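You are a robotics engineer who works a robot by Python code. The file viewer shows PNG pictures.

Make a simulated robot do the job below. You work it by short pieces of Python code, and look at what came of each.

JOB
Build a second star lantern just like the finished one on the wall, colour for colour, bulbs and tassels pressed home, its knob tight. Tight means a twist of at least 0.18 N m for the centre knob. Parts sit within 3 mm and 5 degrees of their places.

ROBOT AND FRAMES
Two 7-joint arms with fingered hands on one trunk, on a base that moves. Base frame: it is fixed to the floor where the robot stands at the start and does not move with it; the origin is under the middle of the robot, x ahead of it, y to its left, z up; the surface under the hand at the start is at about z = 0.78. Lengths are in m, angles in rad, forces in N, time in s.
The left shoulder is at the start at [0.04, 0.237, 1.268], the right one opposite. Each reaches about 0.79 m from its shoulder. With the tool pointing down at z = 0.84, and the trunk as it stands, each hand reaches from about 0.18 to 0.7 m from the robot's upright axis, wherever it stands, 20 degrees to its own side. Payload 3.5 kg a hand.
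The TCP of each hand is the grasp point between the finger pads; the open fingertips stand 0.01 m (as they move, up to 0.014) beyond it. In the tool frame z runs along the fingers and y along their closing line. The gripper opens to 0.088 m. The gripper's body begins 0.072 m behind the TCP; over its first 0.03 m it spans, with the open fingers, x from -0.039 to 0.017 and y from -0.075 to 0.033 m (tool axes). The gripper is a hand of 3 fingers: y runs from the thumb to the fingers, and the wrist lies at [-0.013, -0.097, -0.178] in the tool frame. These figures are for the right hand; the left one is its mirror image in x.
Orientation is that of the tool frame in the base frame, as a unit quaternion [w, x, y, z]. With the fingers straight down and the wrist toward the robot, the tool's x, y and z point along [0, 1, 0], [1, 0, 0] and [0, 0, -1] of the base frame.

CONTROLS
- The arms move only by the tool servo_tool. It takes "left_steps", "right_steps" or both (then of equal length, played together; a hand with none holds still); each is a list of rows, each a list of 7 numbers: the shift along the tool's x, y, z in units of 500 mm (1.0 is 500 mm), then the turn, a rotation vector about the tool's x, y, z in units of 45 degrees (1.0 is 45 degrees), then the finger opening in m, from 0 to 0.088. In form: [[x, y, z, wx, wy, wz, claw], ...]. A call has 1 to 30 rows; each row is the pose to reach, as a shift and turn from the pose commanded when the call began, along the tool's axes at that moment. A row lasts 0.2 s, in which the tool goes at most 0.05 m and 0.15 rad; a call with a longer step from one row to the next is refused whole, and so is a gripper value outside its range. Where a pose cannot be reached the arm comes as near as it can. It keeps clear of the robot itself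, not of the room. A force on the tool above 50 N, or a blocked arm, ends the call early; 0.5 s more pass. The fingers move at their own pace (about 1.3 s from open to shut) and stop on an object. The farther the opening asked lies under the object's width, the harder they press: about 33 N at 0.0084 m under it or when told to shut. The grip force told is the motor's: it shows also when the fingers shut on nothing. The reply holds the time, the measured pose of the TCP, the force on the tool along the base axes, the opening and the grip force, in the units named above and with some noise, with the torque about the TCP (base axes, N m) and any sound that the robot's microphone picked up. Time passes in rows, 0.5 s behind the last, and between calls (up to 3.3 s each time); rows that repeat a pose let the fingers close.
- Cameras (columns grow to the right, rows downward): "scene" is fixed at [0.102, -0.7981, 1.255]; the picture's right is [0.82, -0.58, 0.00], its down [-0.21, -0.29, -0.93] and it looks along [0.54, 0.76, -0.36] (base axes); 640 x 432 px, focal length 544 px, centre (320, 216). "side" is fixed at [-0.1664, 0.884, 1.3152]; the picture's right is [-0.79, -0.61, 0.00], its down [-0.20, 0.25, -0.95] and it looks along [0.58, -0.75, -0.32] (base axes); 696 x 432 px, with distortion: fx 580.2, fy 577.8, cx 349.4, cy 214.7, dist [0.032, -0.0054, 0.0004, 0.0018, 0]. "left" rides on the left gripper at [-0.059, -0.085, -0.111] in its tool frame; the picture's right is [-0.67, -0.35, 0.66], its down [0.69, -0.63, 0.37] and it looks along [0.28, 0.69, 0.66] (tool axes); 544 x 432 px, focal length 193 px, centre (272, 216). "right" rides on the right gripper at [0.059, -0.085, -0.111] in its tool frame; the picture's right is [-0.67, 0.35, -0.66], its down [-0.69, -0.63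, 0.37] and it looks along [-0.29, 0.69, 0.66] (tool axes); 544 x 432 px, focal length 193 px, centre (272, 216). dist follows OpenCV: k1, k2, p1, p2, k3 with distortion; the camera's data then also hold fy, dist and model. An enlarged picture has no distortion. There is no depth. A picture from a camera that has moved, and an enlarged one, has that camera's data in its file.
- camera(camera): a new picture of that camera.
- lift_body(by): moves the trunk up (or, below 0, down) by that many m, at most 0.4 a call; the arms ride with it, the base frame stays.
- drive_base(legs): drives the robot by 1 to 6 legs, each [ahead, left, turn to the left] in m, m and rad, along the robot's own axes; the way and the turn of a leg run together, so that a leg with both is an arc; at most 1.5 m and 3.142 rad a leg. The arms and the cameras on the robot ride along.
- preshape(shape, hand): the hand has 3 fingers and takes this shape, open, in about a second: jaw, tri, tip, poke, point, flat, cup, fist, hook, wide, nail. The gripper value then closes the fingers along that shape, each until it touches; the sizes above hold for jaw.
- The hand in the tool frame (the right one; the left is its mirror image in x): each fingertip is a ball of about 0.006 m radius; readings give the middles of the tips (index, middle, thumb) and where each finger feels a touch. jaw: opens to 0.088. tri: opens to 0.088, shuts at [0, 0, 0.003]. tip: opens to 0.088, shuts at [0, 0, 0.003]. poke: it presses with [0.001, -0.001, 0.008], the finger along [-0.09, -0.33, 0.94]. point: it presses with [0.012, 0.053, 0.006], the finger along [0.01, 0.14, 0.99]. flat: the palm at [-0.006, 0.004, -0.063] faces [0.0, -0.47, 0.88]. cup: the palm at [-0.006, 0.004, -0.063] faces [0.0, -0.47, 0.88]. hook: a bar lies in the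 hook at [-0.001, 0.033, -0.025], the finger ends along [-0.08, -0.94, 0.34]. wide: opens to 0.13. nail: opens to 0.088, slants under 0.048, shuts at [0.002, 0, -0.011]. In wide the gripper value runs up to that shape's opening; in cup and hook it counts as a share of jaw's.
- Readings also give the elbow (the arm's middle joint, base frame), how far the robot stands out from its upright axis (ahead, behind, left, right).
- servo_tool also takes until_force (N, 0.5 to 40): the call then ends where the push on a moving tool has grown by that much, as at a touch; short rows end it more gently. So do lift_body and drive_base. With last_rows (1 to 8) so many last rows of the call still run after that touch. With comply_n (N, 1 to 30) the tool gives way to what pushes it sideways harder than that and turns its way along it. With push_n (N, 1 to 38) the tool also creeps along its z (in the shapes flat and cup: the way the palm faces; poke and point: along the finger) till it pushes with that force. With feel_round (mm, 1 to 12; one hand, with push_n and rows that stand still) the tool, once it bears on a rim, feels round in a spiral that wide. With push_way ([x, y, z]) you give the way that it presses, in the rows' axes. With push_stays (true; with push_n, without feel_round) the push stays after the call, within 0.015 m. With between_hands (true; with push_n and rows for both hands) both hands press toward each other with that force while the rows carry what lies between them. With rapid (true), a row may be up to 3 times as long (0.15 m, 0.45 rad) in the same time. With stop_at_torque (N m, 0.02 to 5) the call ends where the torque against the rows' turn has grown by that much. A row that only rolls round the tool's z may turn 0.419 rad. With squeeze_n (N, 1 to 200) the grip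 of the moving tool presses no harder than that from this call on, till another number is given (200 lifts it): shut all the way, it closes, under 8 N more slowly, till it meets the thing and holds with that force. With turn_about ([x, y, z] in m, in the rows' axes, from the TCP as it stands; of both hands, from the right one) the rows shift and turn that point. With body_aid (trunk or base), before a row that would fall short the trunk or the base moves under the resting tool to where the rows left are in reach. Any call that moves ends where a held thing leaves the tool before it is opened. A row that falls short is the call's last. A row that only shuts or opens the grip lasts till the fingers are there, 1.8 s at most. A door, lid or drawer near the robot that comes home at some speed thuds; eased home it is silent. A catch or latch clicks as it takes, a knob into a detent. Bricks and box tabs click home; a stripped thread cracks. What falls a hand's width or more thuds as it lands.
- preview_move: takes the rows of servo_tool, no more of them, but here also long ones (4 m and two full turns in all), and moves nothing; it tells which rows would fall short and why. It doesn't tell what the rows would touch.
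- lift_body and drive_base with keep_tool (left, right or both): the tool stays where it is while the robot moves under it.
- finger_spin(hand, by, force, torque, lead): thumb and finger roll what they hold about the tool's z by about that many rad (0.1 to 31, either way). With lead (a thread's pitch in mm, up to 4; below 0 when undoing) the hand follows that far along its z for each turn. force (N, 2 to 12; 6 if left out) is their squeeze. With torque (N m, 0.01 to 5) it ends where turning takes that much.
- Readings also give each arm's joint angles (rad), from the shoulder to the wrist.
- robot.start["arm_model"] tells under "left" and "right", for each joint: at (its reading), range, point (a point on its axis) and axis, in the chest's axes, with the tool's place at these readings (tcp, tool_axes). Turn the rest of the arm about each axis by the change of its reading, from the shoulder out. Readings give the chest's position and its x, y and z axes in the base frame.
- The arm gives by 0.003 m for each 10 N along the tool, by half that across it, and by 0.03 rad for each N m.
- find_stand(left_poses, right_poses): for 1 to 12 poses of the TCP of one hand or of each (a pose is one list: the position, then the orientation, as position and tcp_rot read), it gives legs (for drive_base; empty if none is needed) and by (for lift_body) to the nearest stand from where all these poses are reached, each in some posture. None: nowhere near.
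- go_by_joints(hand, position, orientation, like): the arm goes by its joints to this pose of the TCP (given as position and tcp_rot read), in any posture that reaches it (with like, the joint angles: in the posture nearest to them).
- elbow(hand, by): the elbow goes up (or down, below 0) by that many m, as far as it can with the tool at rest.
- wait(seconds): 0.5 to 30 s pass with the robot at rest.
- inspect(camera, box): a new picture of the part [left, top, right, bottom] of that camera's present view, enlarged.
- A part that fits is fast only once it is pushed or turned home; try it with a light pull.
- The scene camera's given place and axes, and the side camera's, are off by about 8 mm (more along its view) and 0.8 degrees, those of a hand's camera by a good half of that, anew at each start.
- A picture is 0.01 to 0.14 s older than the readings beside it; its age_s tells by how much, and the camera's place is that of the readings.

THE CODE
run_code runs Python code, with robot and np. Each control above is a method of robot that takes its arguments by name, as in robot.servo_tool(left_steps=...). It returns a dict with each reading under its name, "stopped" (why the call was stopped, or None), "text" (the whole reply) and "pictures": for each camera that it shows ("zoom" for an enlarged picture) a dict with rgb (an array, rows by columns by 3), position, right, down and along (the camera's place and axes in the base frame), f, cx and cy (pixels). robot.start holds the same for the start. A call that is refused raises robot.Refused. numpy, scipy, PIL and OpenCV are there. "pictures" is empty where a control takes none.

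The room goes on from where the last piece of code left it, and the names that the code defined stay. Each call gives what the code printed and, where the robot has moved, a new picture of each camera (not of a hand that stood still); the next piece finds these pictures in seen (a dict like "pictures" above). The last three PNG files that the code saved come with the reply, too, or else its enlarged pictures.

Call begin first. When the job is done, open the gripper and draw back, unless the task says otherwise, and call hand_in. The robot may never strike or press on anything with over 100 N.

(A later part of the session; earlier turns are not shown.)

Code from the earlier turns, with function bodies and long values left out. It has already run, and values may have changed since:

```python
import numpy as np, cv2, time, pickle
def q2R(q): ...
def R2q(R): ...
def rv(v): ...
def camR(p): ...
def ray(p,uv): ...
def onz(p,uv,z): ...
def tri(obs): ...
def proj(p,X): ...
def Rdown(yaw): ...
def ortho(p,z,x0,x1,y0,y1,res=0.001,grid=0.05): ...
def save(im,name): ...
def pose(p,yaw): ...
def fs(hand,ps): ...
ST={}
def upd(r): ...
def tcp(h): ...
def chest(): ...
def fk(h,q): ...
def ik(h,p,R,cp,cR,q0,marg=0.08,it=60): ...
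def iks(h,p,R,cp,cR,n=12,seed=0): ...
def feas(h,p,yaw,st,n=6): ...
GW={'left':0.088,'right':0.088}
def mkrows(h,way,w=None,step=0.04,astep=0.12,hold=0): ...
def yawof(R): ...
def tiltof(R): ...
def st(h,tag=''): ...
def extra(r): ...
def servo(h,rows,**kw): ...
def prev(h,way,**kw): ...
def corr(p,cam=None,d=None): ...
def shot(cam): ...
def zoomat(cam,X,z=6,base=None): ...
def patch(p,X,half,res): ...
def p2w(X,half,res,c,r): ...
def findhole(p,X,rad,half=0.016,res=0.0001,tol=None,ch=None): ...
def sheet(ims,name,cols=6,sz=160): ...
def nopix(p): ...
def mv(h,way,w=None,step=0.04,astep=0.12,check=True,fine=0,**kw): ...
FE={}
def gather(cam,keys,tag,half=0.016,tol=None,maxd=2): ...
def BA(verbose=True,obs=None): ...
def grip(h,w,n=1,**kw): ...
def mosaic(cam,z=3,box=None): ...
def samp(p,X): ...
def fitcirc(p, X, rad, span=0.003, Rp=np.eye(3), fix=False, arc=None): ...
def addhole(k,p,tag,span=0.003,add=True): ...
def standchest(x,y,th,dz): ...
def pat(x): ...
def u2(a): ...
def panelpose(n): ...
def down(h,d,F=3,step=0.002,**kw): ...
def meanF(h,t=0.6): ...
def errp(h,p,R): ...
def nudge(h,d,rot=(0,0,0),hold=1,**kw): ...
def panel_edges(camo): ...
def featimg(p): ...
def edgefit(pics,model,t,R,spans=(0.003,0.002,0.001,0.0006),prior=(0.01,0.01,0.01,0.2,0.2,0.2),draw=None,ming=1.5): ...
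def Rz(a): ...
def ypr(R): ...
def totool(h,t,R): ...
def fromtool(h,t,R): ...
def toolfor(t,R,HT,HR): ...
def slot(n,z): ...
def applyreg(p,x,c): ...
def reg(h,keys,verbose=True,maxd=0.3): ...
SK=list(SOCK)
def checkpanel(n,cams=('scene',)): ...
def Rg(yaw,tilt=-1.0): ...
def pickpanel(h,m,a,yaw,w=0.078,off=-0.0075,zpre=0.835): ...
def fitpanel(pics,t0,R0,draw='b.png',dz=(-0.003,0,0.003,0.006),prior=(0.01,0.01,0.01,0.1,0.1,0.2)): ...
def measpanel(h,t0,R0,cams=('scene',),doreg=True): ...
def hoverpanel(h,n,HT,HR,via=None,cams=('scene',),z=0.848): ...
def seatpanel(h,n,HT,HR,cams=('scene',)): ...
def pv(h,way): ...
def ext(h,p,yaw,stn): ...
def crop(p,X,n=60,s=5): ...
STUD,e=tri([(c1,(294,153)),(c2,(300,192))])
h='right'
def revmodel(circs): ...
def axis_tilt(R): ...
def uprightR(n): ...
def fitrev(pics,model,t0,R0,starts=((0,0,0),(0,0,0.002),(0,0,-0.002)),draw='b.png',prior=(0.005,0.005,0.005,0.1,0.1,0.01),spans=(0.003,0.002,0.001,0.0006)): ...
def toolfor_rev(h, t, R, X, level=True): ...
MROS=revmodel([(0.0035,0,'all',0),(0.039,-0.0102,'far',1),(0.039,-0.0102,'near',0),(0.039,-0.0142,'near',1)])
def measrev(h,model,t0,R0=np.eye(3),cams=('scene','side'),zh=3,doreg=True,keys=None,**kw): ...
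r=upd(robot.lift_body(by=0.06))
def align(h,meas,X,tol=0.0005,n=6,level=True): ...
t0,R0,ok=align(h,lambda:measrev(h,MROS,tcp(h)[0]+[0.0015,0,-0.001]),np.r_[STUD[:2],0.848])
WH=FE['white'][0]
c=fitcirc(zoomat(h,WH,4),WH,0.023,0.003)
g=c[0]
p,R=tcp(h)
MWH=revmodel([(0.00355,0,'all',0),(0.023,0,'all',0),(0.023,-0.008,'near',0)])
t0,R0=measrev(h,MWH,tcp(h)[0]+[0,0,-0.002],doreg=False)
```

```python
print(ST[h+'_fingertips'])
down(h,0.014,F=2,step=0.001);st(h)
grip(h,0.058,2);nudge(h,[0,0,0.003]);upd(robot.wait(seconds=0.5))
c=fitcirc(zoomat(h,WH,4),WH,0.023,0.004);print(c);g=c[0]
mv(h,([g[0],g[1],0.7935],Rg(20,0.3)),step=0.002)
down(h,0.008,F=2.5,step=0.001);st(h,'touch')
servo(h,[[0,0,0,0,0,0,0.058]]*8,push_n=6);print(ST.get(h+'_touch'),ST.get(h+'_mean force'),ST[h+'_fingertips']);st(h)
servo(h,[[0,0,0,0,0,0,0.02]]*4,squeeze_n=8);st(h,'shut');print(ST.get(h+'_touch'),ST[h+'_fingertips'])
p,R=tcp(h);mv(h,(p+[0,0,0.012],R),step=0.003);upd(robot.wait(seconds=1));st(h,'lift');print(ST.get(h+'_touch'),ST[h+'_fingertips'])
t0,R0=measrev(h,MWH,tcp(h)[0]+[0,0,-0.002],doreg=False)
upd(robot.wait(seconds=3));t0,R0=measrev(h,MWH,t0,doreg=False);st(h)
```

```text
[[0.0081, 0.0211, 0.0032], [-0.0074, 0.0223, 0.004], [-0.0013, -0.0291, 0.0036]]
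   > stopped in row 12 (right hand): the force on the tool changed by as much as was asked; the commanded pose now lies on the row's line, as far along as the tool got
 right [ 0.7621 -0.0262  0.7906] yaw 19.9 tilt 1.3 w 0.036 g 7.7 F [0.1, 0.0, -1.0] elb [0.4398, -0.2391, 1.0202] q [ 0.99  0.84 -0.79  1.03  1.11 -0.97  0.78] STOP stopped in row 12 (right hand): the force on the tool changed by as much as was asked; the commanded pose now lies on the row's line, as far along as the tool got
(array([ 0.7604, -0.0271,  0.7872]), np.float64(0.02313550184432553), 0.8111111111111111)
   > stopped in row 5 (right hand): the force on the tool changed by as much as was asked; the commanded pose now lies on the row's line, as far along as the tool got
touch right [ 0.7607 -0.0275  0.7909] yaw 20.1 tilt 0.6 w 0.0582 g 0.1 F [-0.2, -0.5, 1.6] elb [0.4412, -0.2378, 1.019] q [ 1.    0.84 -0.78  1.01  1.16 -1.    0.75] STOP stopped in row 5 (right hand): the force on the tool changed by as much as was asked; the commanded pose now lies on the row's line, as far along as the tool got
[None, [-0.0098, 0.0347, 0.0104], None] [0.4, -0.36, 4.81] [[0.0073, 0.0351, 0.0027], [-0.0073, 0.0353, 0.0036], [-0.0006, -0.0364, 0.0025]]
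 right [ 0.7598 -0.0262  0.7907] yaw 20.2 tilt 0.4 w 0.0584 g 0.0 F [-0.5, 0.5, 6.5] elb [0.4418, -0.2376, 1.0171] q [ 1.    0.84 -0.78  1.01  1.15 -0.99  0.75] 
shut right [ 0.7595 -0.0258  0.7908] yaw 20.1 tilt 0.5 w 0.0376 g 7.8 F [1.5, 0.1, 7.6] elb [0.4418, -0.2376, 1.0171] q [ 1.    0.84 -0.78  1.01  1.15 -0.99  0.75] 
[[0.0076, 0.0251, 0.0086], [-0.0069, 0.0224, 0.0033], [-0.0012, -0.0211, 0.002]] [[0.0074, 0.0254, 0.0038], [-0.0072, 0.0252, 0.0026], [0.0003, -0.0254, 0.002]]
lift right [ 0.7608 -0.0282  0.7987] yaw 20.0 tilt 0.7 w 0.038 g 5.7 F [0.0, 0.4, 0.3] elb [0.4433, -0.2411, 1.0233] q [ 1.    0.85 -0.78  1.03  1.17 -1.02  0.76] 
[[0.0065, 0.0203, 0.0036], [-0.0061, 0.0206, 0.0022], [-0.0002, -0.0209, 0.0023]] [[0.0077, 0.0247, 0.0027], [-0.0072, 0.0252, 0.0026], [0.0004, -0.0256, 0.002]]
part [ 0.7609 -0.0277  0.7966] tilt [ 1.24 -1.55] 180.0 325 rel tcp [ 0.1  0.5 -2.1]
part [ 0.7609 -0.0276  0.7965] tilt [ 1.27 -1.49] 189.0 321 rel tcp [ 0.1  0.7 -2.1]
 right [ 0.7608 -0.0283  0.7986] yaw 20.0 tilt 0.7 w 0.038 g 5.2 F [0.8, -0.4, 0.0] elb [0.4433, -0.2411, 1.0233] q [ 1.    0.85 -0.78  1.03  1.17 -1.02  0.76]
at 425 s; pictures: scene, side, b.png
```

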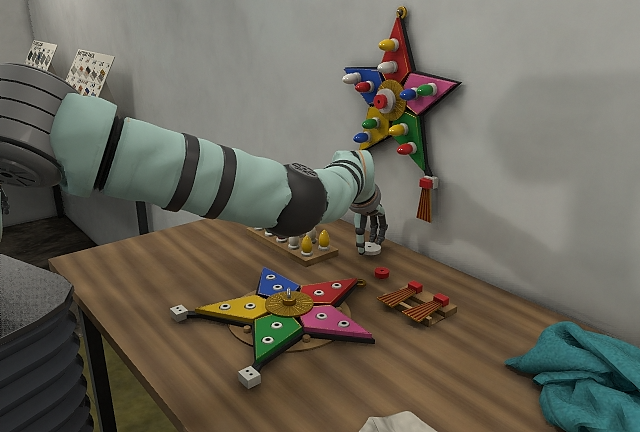

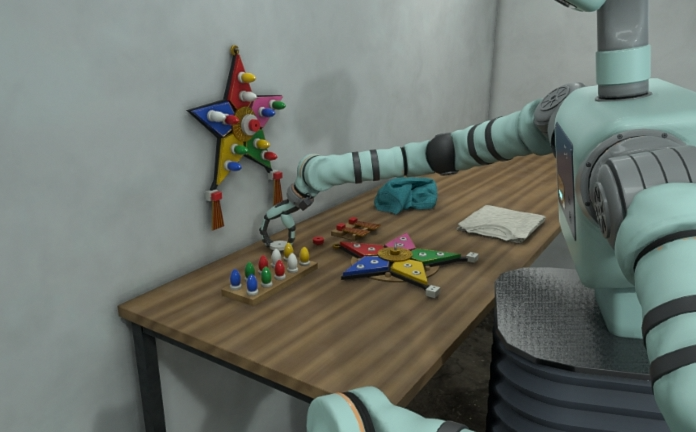

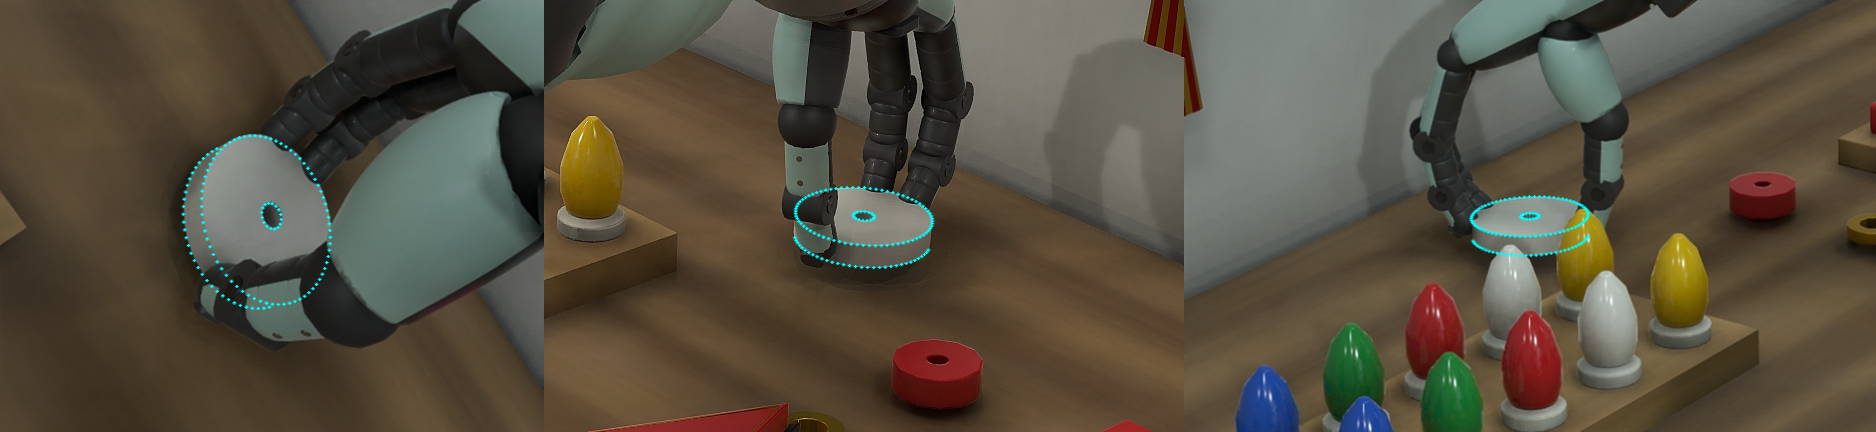

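```python
p,R=tcp(h);mv(h,([p[0]-0.01,p[1]-0.01,0.85],R),step=0.012)
mv(h,[([STUD[0],STUD[1],0.85],Rz(10)@R)],step=0.025);upd(robot.wait(seconds=0.5));st(h)
t0,R0,ok=align(h,lambda:measrev(h,MWH,tcp(h)[0]+[0.0005,0,-0.002]),np.r_[STUD[:2],0.8425]);print(ok)
```

```text
right [ 0.5038 -0.1354  0.8495] yaw 30.1 tilt 0.6 w 0.0374 g 5.6 F [-0.3, -0.4, -0.4] elb [0.3302, -0.4399, 1.1441] q [ 0.24  1.66 -0.52  2.32  0.94 -0.93  1.37] 
reg ['pinki', 'pinko', 'greeni', 'greeno', 'yeli', 'yelo', 'bluei', 'blueo'] [-0.03 -0.29  0.22] [ 0.06 -0.06 -0.03]
part [ 0.5051 -0.1373  0.8463] tilt [ 1.05 -1.02] 243.0 306 rel tcp [ 1.3 -1.9 -3.2]
reg ['pinki', 'pinko', 'greeni', 'greeno', 'yeli', 'yelo', 'bluei', 'blueo'] [ 0.82  0.27 -0.38] [ 0.03 -0.05  0.01]
part [ 0.5039 -0.1355  0.8428] tilt [ 0.16 -0.28] 244.0 313 rel tcp [ 0.8 -0.5 -2.8]
True
at 431 s; pictures: scene, right, side, b.png
```

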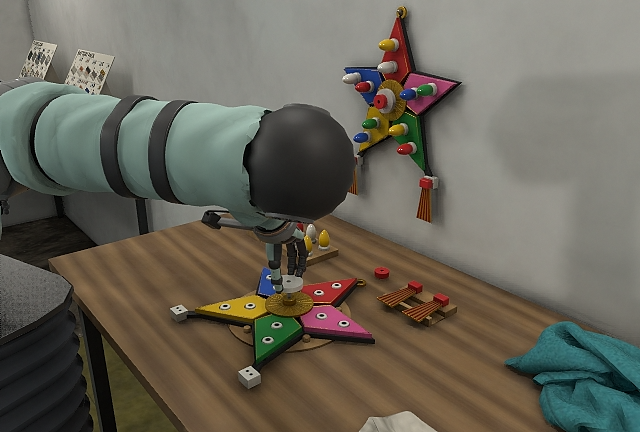

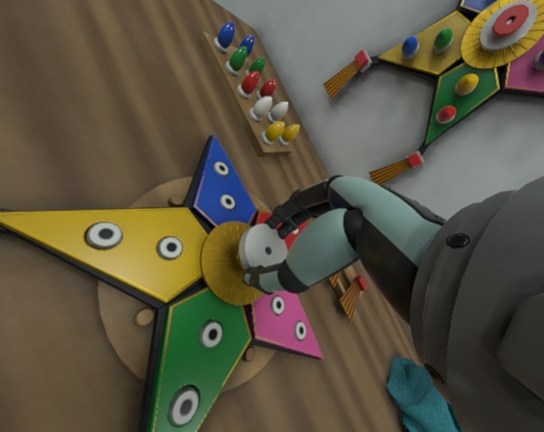

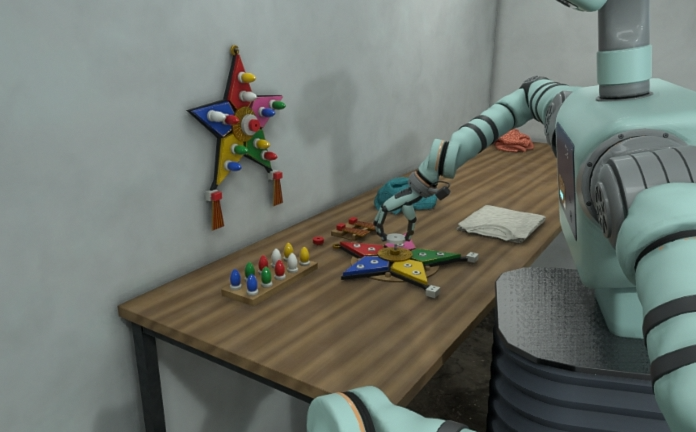

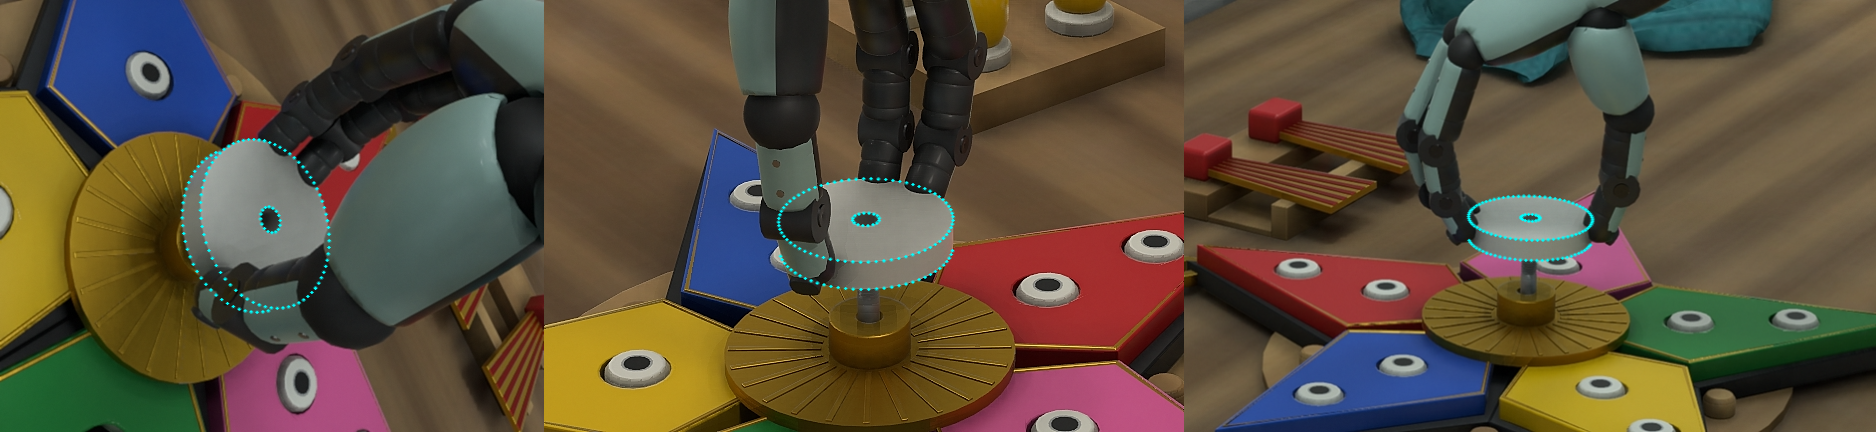

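```python
down(h,0.026,F=2.5,step=0.001);print(meanF(h));st(h)
t0,R0=measrev(h,MWH,tcp(h)[0]+[0.0005,0,-0.002])
if t0[2]<0.8228:
    grip(h,0.06,2);p,R=tcp(h);mv(h,(p+[0,0,0.04],R),step=0.015)
    KN=FE['knob'][0]
    mv(h,([KN[0],KN[1],0.85],Rg(20,-0.5)),w=0.042,step=0.03);upd(robot.wait(seconds=0.5));st(h)
    pics=[crop(zoomat(h,KN,6),KN-[0,0,0.006],100,2),crop(zoomat('scene',KN,6),KN-[0,0,0.006],67,3),crop(zoomat('side',KN,6),KN-[0,0,0.006],50,4)]
    save(np.hstack([p['rgb'][:400] for p in pics]),'a.png')
```

```text
> stopped in row 23 (right hand): the force on the tool changed by as much as was asked; the commanded pose now lies on the row's line, as far along as the tool got
[0.28 0.14 0.98]
 right [ 0.5009 -0.1348  0.824 ] yaw 30.3 tilt 1.1 w 0.0374 g 5.4 F [0.1, 0.2, 1.2] elb [0.3318, -0.4376, 1.118] q [ 0.22  1.59 -0.55  2.31  0.85 -0.97  1.39] 
reg ['pinki', 'pinko', 'greeni', 'greeno', 'yeli', 'yelo', 'bluei', 'blueo'] [ 0.12 -0.21 -0.2 ] [ 0.04 -0.03 -0.07]
part [ 0.5033 -0.1358  0.8213] tilt [-0.12  0.11] 220.0 312 rel tcp [ 2.4 -1.  -2.7]
 right [ 0.7152 -0.1165  0.8497] yaw 20.2 tilt 0.6 w 0.0421 g 0.0 F [-0.1, -0.2, 0.3] elb [0.4089, -0.3527, 1.0568] q [ 0.78  1.22 -0.65  1.51  1.27 -1.09  0.88]
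at 442 s; pictures: scene, right, side, b.png, a.png
```

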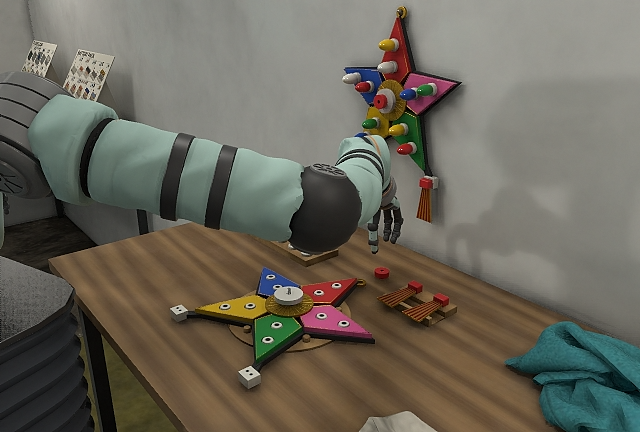

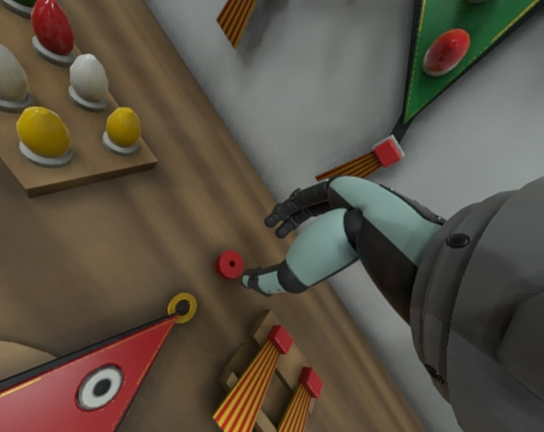

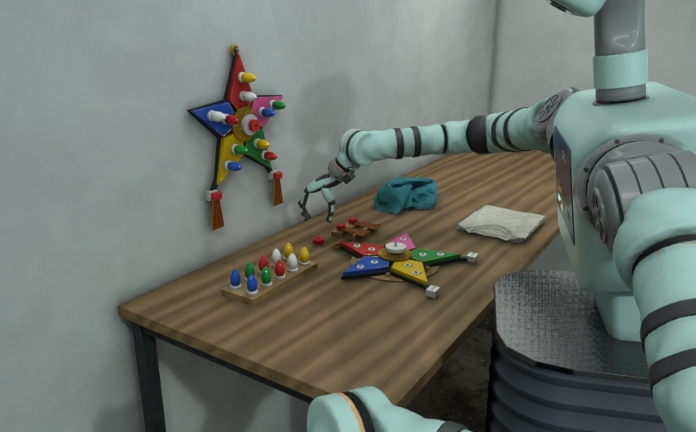

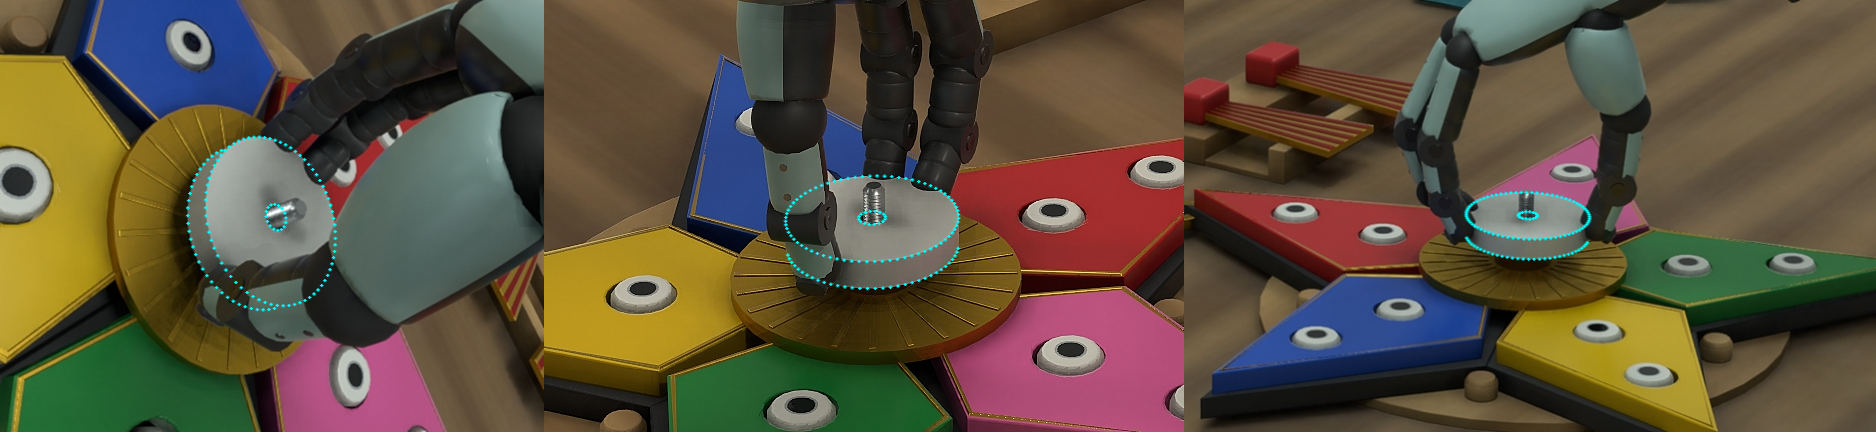

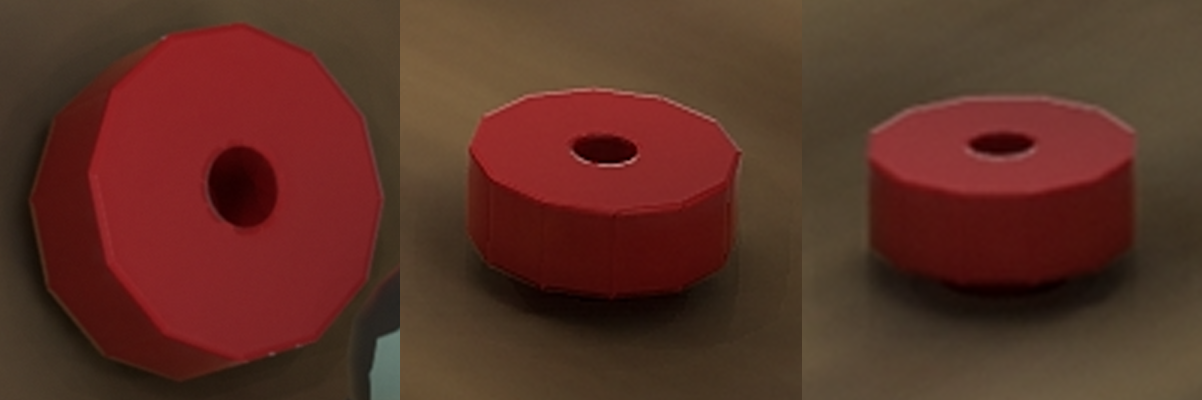

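```python
mv(h,([KN[0],KN[1],0.806],Rg(20,-0.3)),step=0.012);upd(robot.wait(seconds=0.5));st(h)
c=fitcirc(zoomat(h,KN,5),KN,0.0033,0.0025);print(c);g=c[0]
mv(h,([g[0],g[1],0.797],Rg(20,-0.3)),step=0.003)
mv(h,([g[0],g[1],0.7918],Rg(20,-0.3)),step=0.001,until_force=2.5);st(h)
servo(h,[[0,0,0,0,0,0,0.010]]*4,squeeze_n=10);st(h,'shut');print(ST.get(h+'_touch'),ST[h+'_fingertips'])
p,R=tcp(h);mv(h,(p+[0,0,0.014],R),step=0.003);upd(robot.wait(seconds=1));st(h,'lift');print(ST.get(h+'_touch'),ST[h+'_fingertips'])
MKN=revmodel([(0.0033,0,'all',0),(0.0137,0,'far',1),(0.0137,0,'near',0),(0.0137,-0.010,'near',1)])
t0,R0=measrev(h,MKN,tcp(h)[0]+[0,0,0.0015],doreg=False,zh=5)
```

```text
right [ 0.7169 -0.1169  0.8063] yaw 19.8 tilt 0.4 w 0.0421 g 0.0 F [0.4, 0.8, -0.1] elb [0.4055, -0.3472, 1.0329] q [ 0.74  1.15 -0.67  1.44  1.19 -1.01  0.85] 
(array([ 0.7152, -0.1174,  0.7933]), np.float64(0.003289635105260943), 1.0)
 right [ 0.7159 -0.1183  0.7919] yaw 20.2 tilt 0.4 w 0.0421 g 0.2 F [0.4, 0.2, 0.5] elb [0.4049, -0.3392, 1.0229] q [ 0.72  1.13 -0.67  1.41  1.17 -0.97  0.83] 
shut right [ 0.7147 -0.1178  0.7912] yaw 20.2 tilt 0.4 w 0.0199 g 10.1 F [0.0, 0.6, 0.9] elb [0.4049, -0.3392, 1.0229] q [ 0.72  1.13 -0.67  1.41  1.17 -0.97  0.83] 
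[[0.0059, 0.0112, 0.0031], [-0.0068, 0.0127, 0.0024], [-0.0008, -0.0127, 0.0021]] [[0.0079, 0.0137, 0.0028], [-0.0086, 0.016, 0.0029], [0.0, -0.0168, 0.0021]]
lift right [ 0.7151 -0.1183  0.8054] yaw 20.2 tilt 0.4 w 0.0199 g 9.7 F [-1.2, -0.4, 0.1] elb [0.406, -0.3466, 1.0285] q [ 0.73  1.15 -0.66  1.44  1.19 -1.    0.84] 
[[0.0061, 0.0116, 0.0026], [-0.0072, 0.0115, 0.0036], [-0.0004, -0.0132, 0.0023]] [[0.0079, 0.0137, 0.0028], [-0.0086, 0.016, 0.0029], [0.0, -0.0168, 0.0021]]
part [ 0.7163 -0.1187  0.8071] tilt [-0.14 -0.03] 75.0 207 rel tcp [ 1.2 -0.4  1.7]
at 450 s; pictures: scene, right, side, b.png
```

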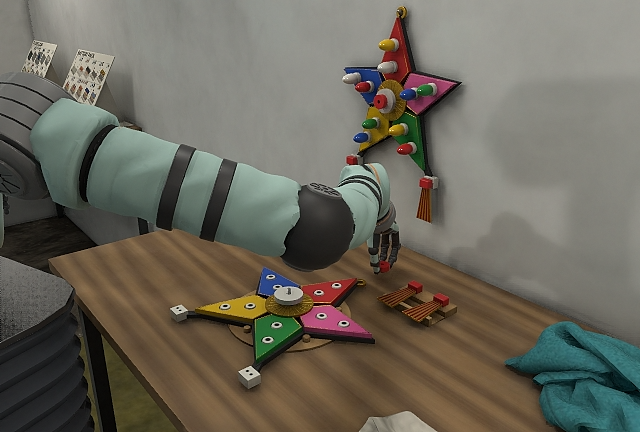

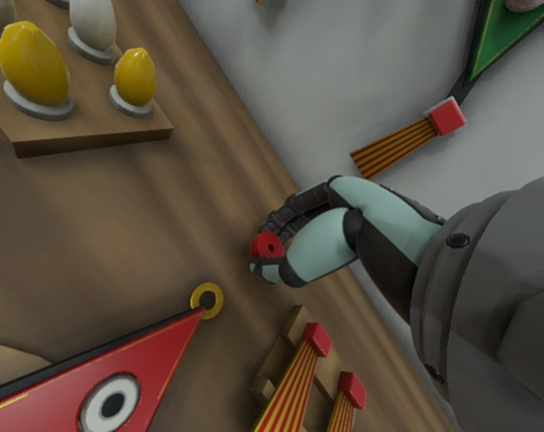

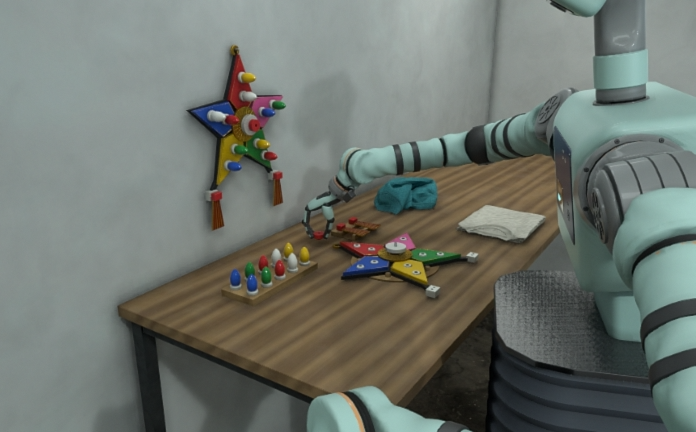

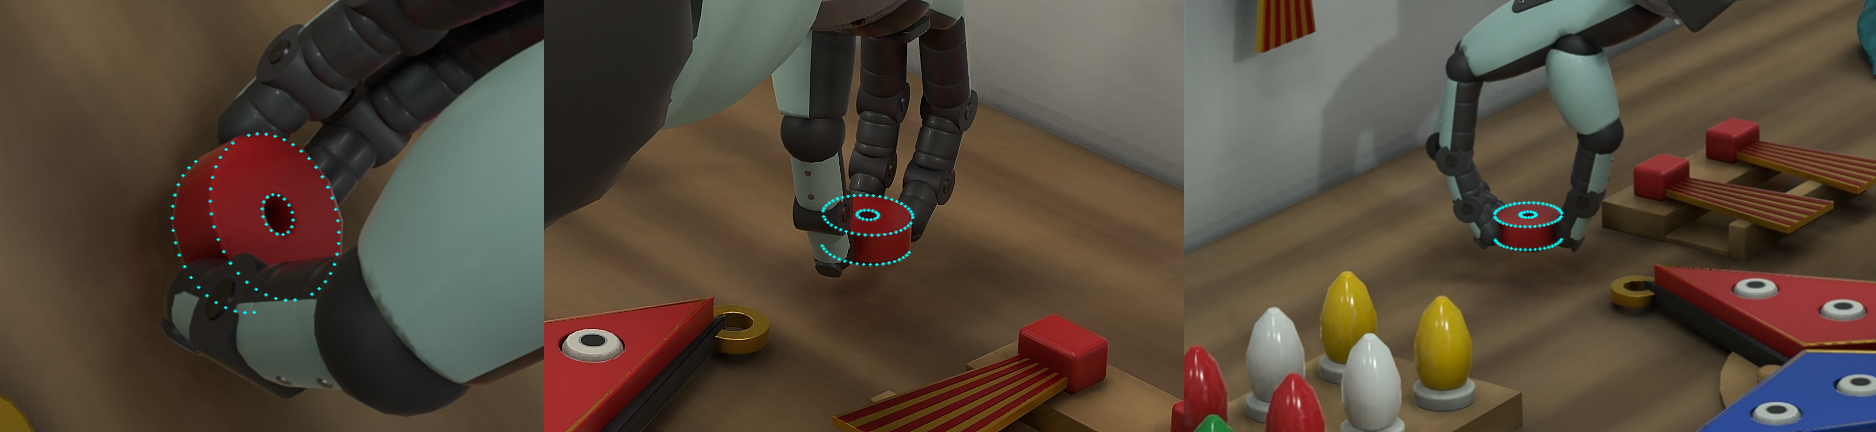

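```python
p,R=tcp(h);mv(h,([p[0],p[1],0.858],R),step=0.015)
mv(h,[([0.6,-0.135,0.858],Rz(45)@R),([STUD[0],STUD[1],0.855],Rz(100)@R)],step=0.025,astep=0.1);upd(robot.wait(seconds=0.5));st(h)
print(ST["right joints allow a turn about the tool's z of"])
mk=lambda:measrev(h,MKN,tcp(h)[0]+[0.0005,0,0.0015],zh=5,prior=(0.005,0.005,0.005,0.05,0.05,0.01))
t0,R0,ok=align(h,mk,np.r_[STUD[:2],0.848],tol=0.0004);print(ok)
```

```text
right [ 0.5036 -0.1342  0.856 ] yaw 120.3 tilt 0.6 w 0.0183 g 9.9 F [0.5, 0.4, 0.4] elb [0.3581, -0.413, 1.0739] q [ 0.43  1.39 -0.41  1.8   2.46 -1.52 -0.92] 
[1.047, -3.491]
reg ['redi', 'redo', 'pinki', 'pinko', 'greeni', 'greeno', 'yeli', 'yelo'] [-0.1   1.35  0.09] [-0.02 -0.03  0.02]
part [ 0.5053 -0.1332  0.858 ] tilt [0.08 0.46] 82.0 197 rel tcp [1.7 1.  2. ]
reg ['redi', 'redo', 'pinki', 'pinko', 'greeni', 'greeno', 'yeli', 'yelo'] [0.67 0.87 0.57] [0.08 0.07 0.06]
part [ 0.5038 -0.1359  0.8487] tilt [-1.12  1.05] 86.0 201 rel tcp [1.2 0.7 2.7]
True
at 457 s; pictures: scene, right, side, b.png
```

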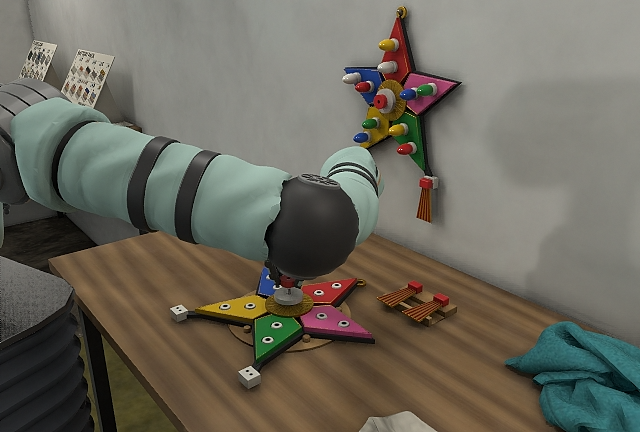

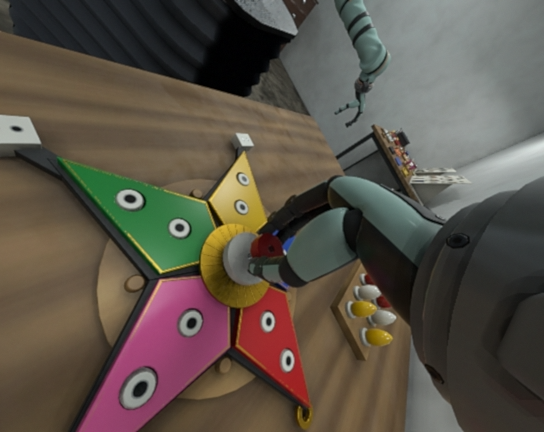

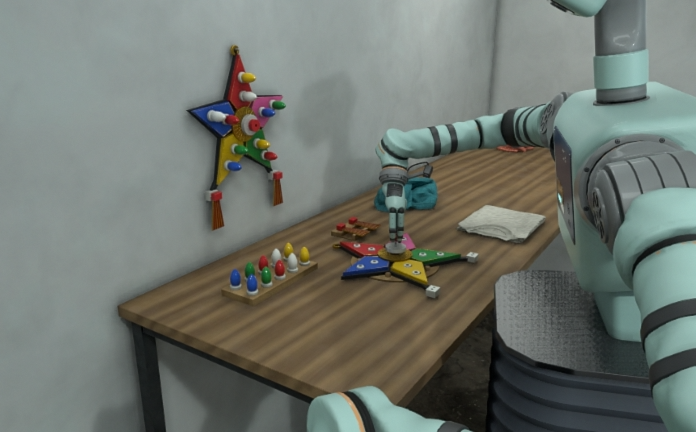

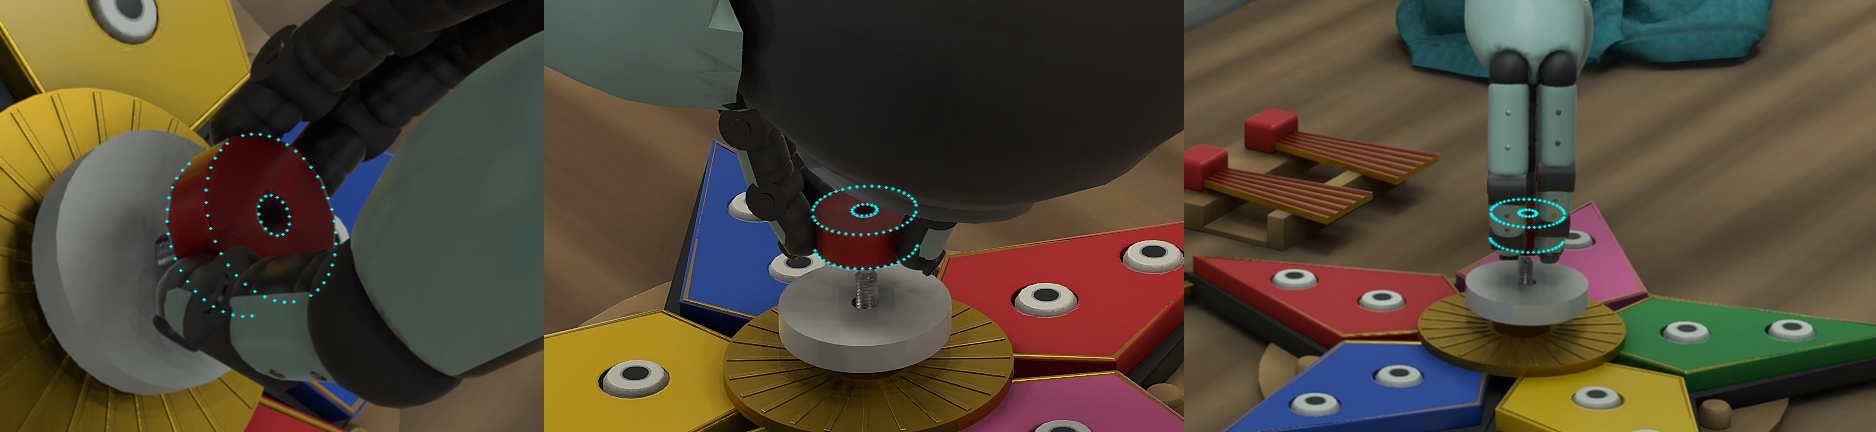

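```python
down(h,0.012,F=2.5,step=0.0006);print(meanF(h));st(h)
t0,R0=mk()
```

```text
> stopped in row 18 (right hand): the force on the tool changed by as much as was asked; the commanded pose now lies on the row's line, as far along as the tool got
[-0.69 -1.37  0.57]
 right [ 0.5028 -0.1366  0.8369] yaw 120.1 tilt 0.6 w 0.0183 g 10.5 F [-0.9, -1.7, 1.3] elb [0.3562, -0.4109, 1.0599] q [ 0.41  1.36 -0.42  1.78  2.42 -1.5  -0.95] 
reg ['redi', 'redo', 'pinki', 'pinko', 'greeni', 'greeno', 'yeli', 'yelo'] [0.32 0.46 0.35] [ 0.02  0.05 -0.04]
part [ 0.504  -0.1352  0.8385] tilt [2.14 1.9 ] 71.0 196 rel tcp [1.2 1.4 1.6]
at 462 s; pictures: scene, right, side, b.png
```

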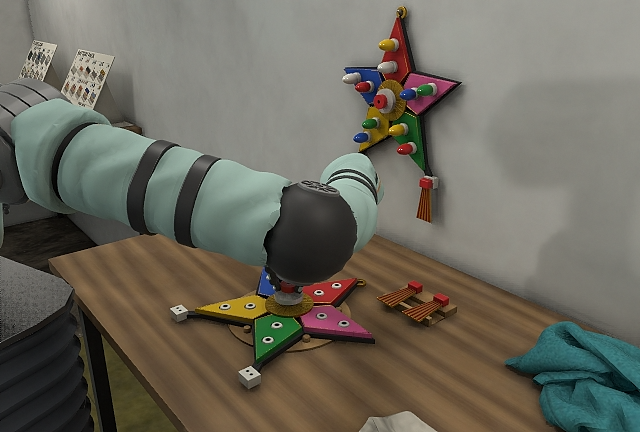

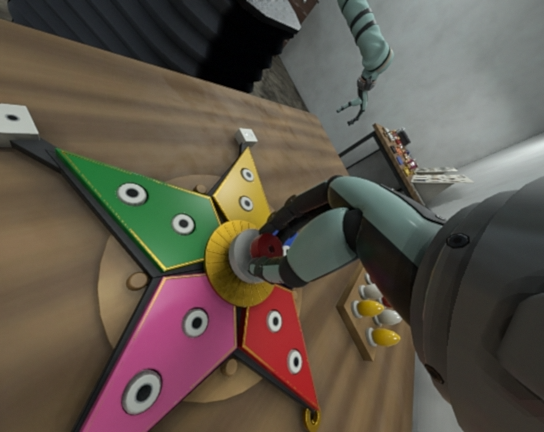

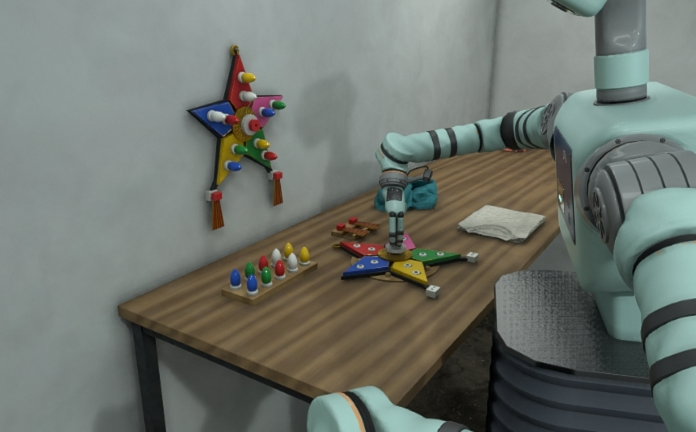

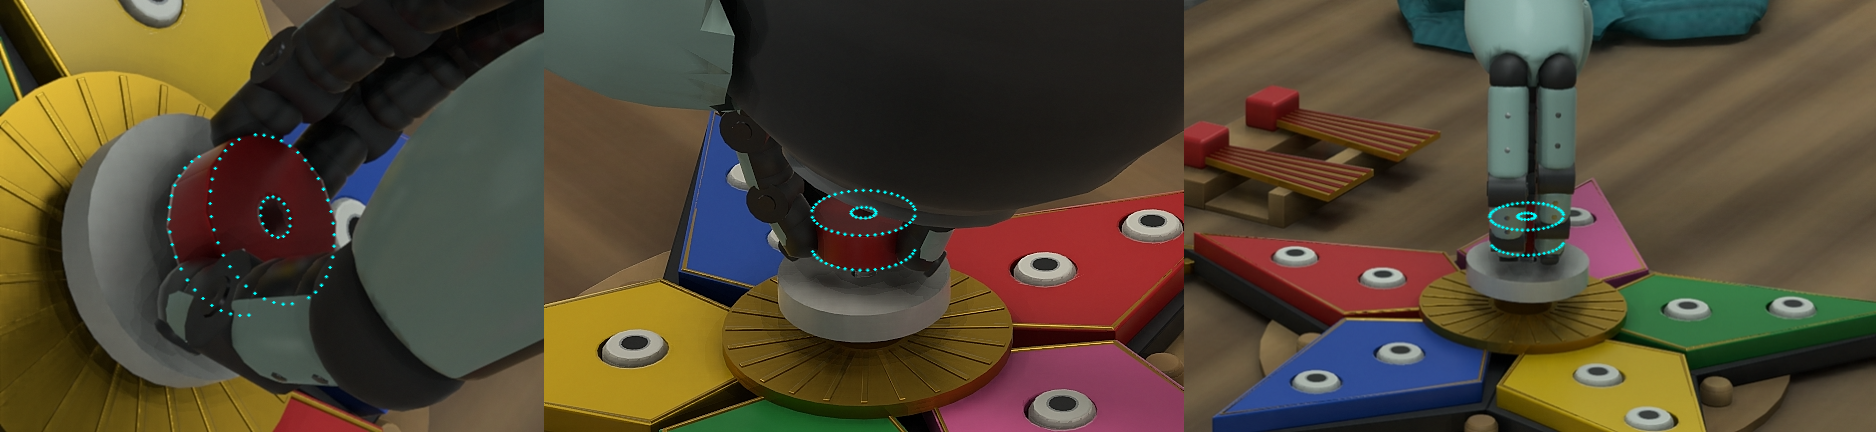

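```python
def twist(h,deg,step=8,**kw):
    n=int(np.ceil(abs(deg)/step));rows=[[0,0,0,0,0,deg*(i+1)/n/45,GW[h]] for i in range(n)]
    r=servo(h,rows,**kw);st(h,'twist');print('  torque',ST[h+'_wrist_torque']);return r
for i in range(2):
    r=twist(h,70,push_n=3,stop_at_torque=0.1)
    if r['stopped']: break
print(meanF(h),ST[h+'_wrist_torque']);t0,R0=mk()
```

```text
twist right [ 0.5015 -0.1357  0.8351] yaw 50.6 tilt 0.7 w 0.0169 g 10.4 F [1.3, 1.3, 1.4] elb [0.3135, -0.4498, 1.1229] q [ 0.02  1.61 -0.29  2.21  1.25 -0.68  0.61] 
  torque [0.03, -0.07, 0.04]
twist right [ 0.504  -0.1356  0.8357] yaw -19.4 tilt 0.5 w 0.0184 g 10.1 F [4.5, 2.1, 3.0] elb [0.3414, -0.399, 0.9959] q [ 0.32  1.15 -0.42  2.36  1.23 -2.22  2.44] 
  torque [-0.01, -0.05, 0.05]
[4.82 2.44 2.56] [-0.03, -0.04, 0.06]
reg ['redi', 'redo', 'greeno', 'yeli', 'yelo', 'bluei', 'blueo'] [0.25 1.13 0.42] [-0.01 -0.04  0.02]
part [ 0.5036 -0.1354  0.839 ] tilt [ 0.06 -2.06] 55.0 131 rel tcp [-0.4  0.3  3.3]
at 467 s; pictures: scene, right, side, b.png
```

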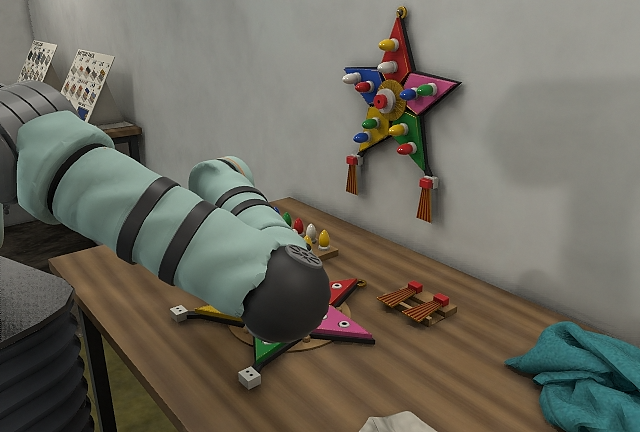

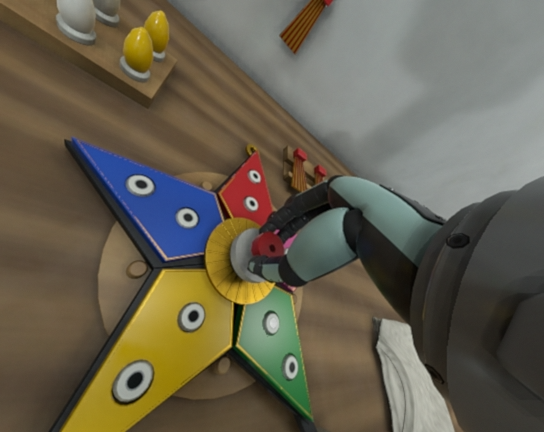

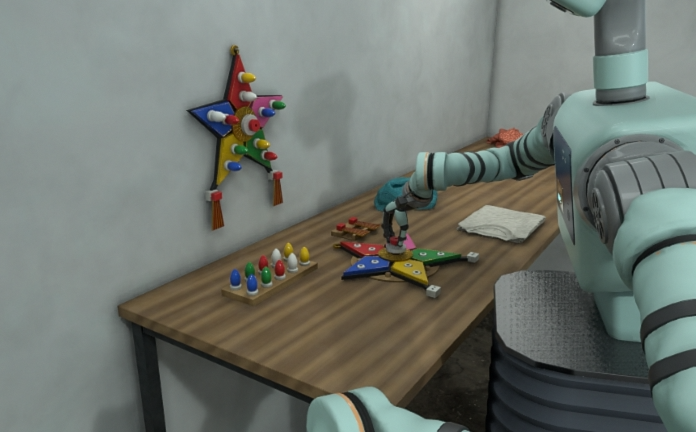

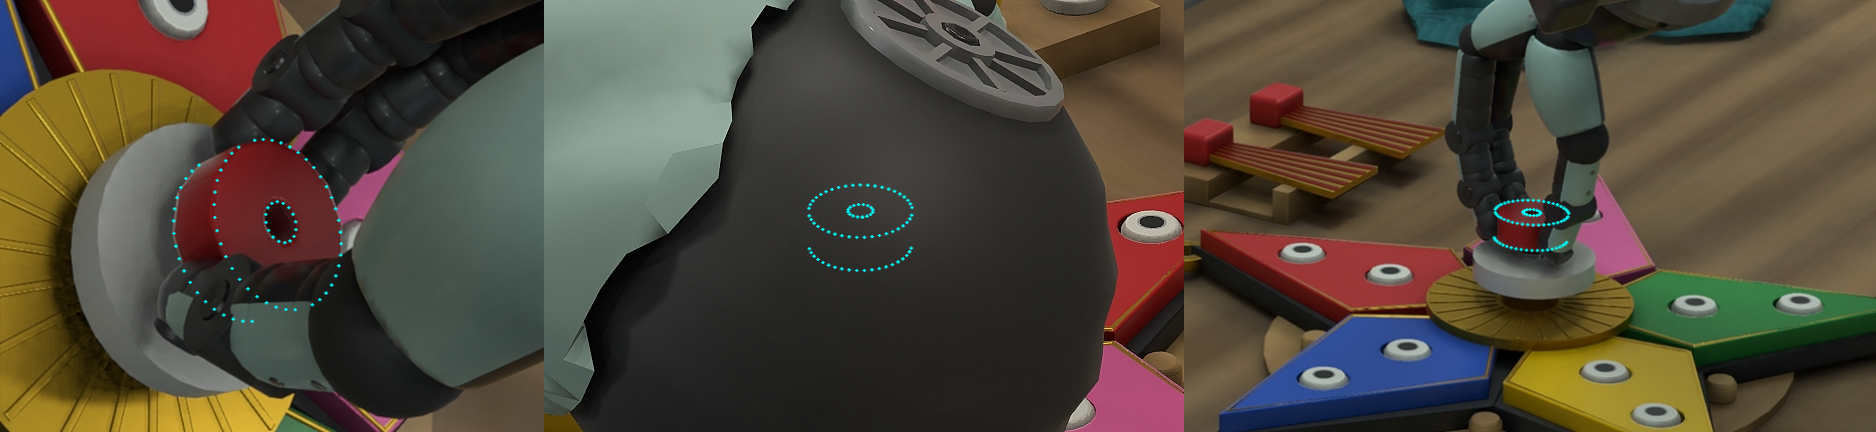

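```python
grip(h,0.04,2);st(h);p,R=tcp(h);mv(h,(p+[0,0,0.025],R),step=0.01)
mv(h,([STUD[0],STUD[1],0.865],Rg(60,0)));r=upd(robot.elbow(hand='right',by=0.08));extra(r);upd(robot.wait(seconds=0.5));st(h)
def poly12(co):
    P=[];T=[];K=[];V=np.array([[0.014*np.cos(a),0.014*np.sin(a)] for a in np.radians(np.arange(0,390,30))])
    for i in range(12):
        a,b=V[i],V[i+1];t=(b-a)/np.linalg.norm(b-a);n=np.array([t[1],-t[0]]);near=(co[:2]-a)@n>0
        for s in(0.12,0.3,0.5,0.7,0.88):
            P.append([*(a+(b-a)*s),0]);T.append([*t,0]);K.append(0)
            if near: P.append([*(a+(b-a)*s),-0.010]);T.append([*t,0]);K.append(0)
    for t in np.linspace(0,2*np.pi,20,endpoint=False): P.append([0.00325*np.cos(t),0.00325*np.sin(t),0]);T.append([-np.sin(t),np.cos(t),0]);K.append(0)
    return np.array(P),np.array(T),np.array(K)
def knobpose(z0,cams=('scene','side'),hand='right',keys=None):
    X=np.r_[STUD[:2],z0];pics=[zoomat(c,X,6) for c in cams]
    if hand: pics=[reg(hand,keys or SK)(zoomat(hand,X,6))]+pics
    best=None
    for dz in(-0.001,0.001):
      for a in(0,10,20):
        r=edgefit(pics,poly12,X+[0,0,dz],Rz(a),spans=(0.0015,0.001,0.0006),prior=(0.001,0.001,0.003,0.05,0.05,0.5))
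        if best is None or r[2]>best[2]: best=r
    t,R,n1,n2=edgefit(pics,poly12,best[0],best[1],spans=(0.0006,0.0005),prior=(0.001,0.001,0.003,0.05,0.05,0.5),draw='b.png')
    print('knob',np.round(t,5),'tilt',axis_tilt(R),'yaw30',round(ypr(R)[0]%30,1),n1,n2);return t,R
def framecheck(cam='side',keys=None):
    out={}
    for k in keys or SK:
        W,_=findhole(zoomat(cam,FE[k][0],6),FE[k][0],0.0035,0.01)
        if W is not None: out[k]=tuple(np.round((W-FE[k][0])[:2]*1000,1).tolist())
    print(cam,out)
t0,R0=knobpose(0.838);framecheck()
```

```text
right [ 0.5045 -0.1356  0.8356] yaw -19.4 tilt 0.5 w 0.039 g 0.0 F [-0.1, -0.3, -0.6] elb [0.34, -0.3959, 0.9967] q [ 0.32  1.14 -0.43  2.35  1.23 -2.22  2.44] 
 right [ 0.5049 -0.1348  0.8639] yaw 59.6 tilt 0.2 w 0.0384 g 0.0 F [-0.3, 0.3, -0.2] elb [0.3188, -0.4418, 1.1649] q [ 0.07  1.76 -0.3   2.2   1.56 -0.57  0.25] 
reg ['pinki', 'pinko', 'greeni', 'greeno', 'yeli', 'yelo', 'bluei', 'blueo'] [-0.12  1.71  0.17] [ 0.05 -0.05 -0.02]
knob [ 0.5038 -0.1364  0.8386] tilt [-0.09 -0.98] yaw30 20.9 131.0 304
side {'redi': (-0.3, -1.3), 'redo': (-0.2, -1.3), 'pinko': (-0.5, -1.1), 'greeni': (-0.3, -1.2), 'greeno': (-0.4, -1.0), 'yeli': (-0.3, -1.2), 'yelo': (-0.3, -1.2), 'bluei': (-0.4, -1.2), 'blueo': (-0.2, -1.3)}
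at 475 s; pictures: scene, right, side, b.png
```

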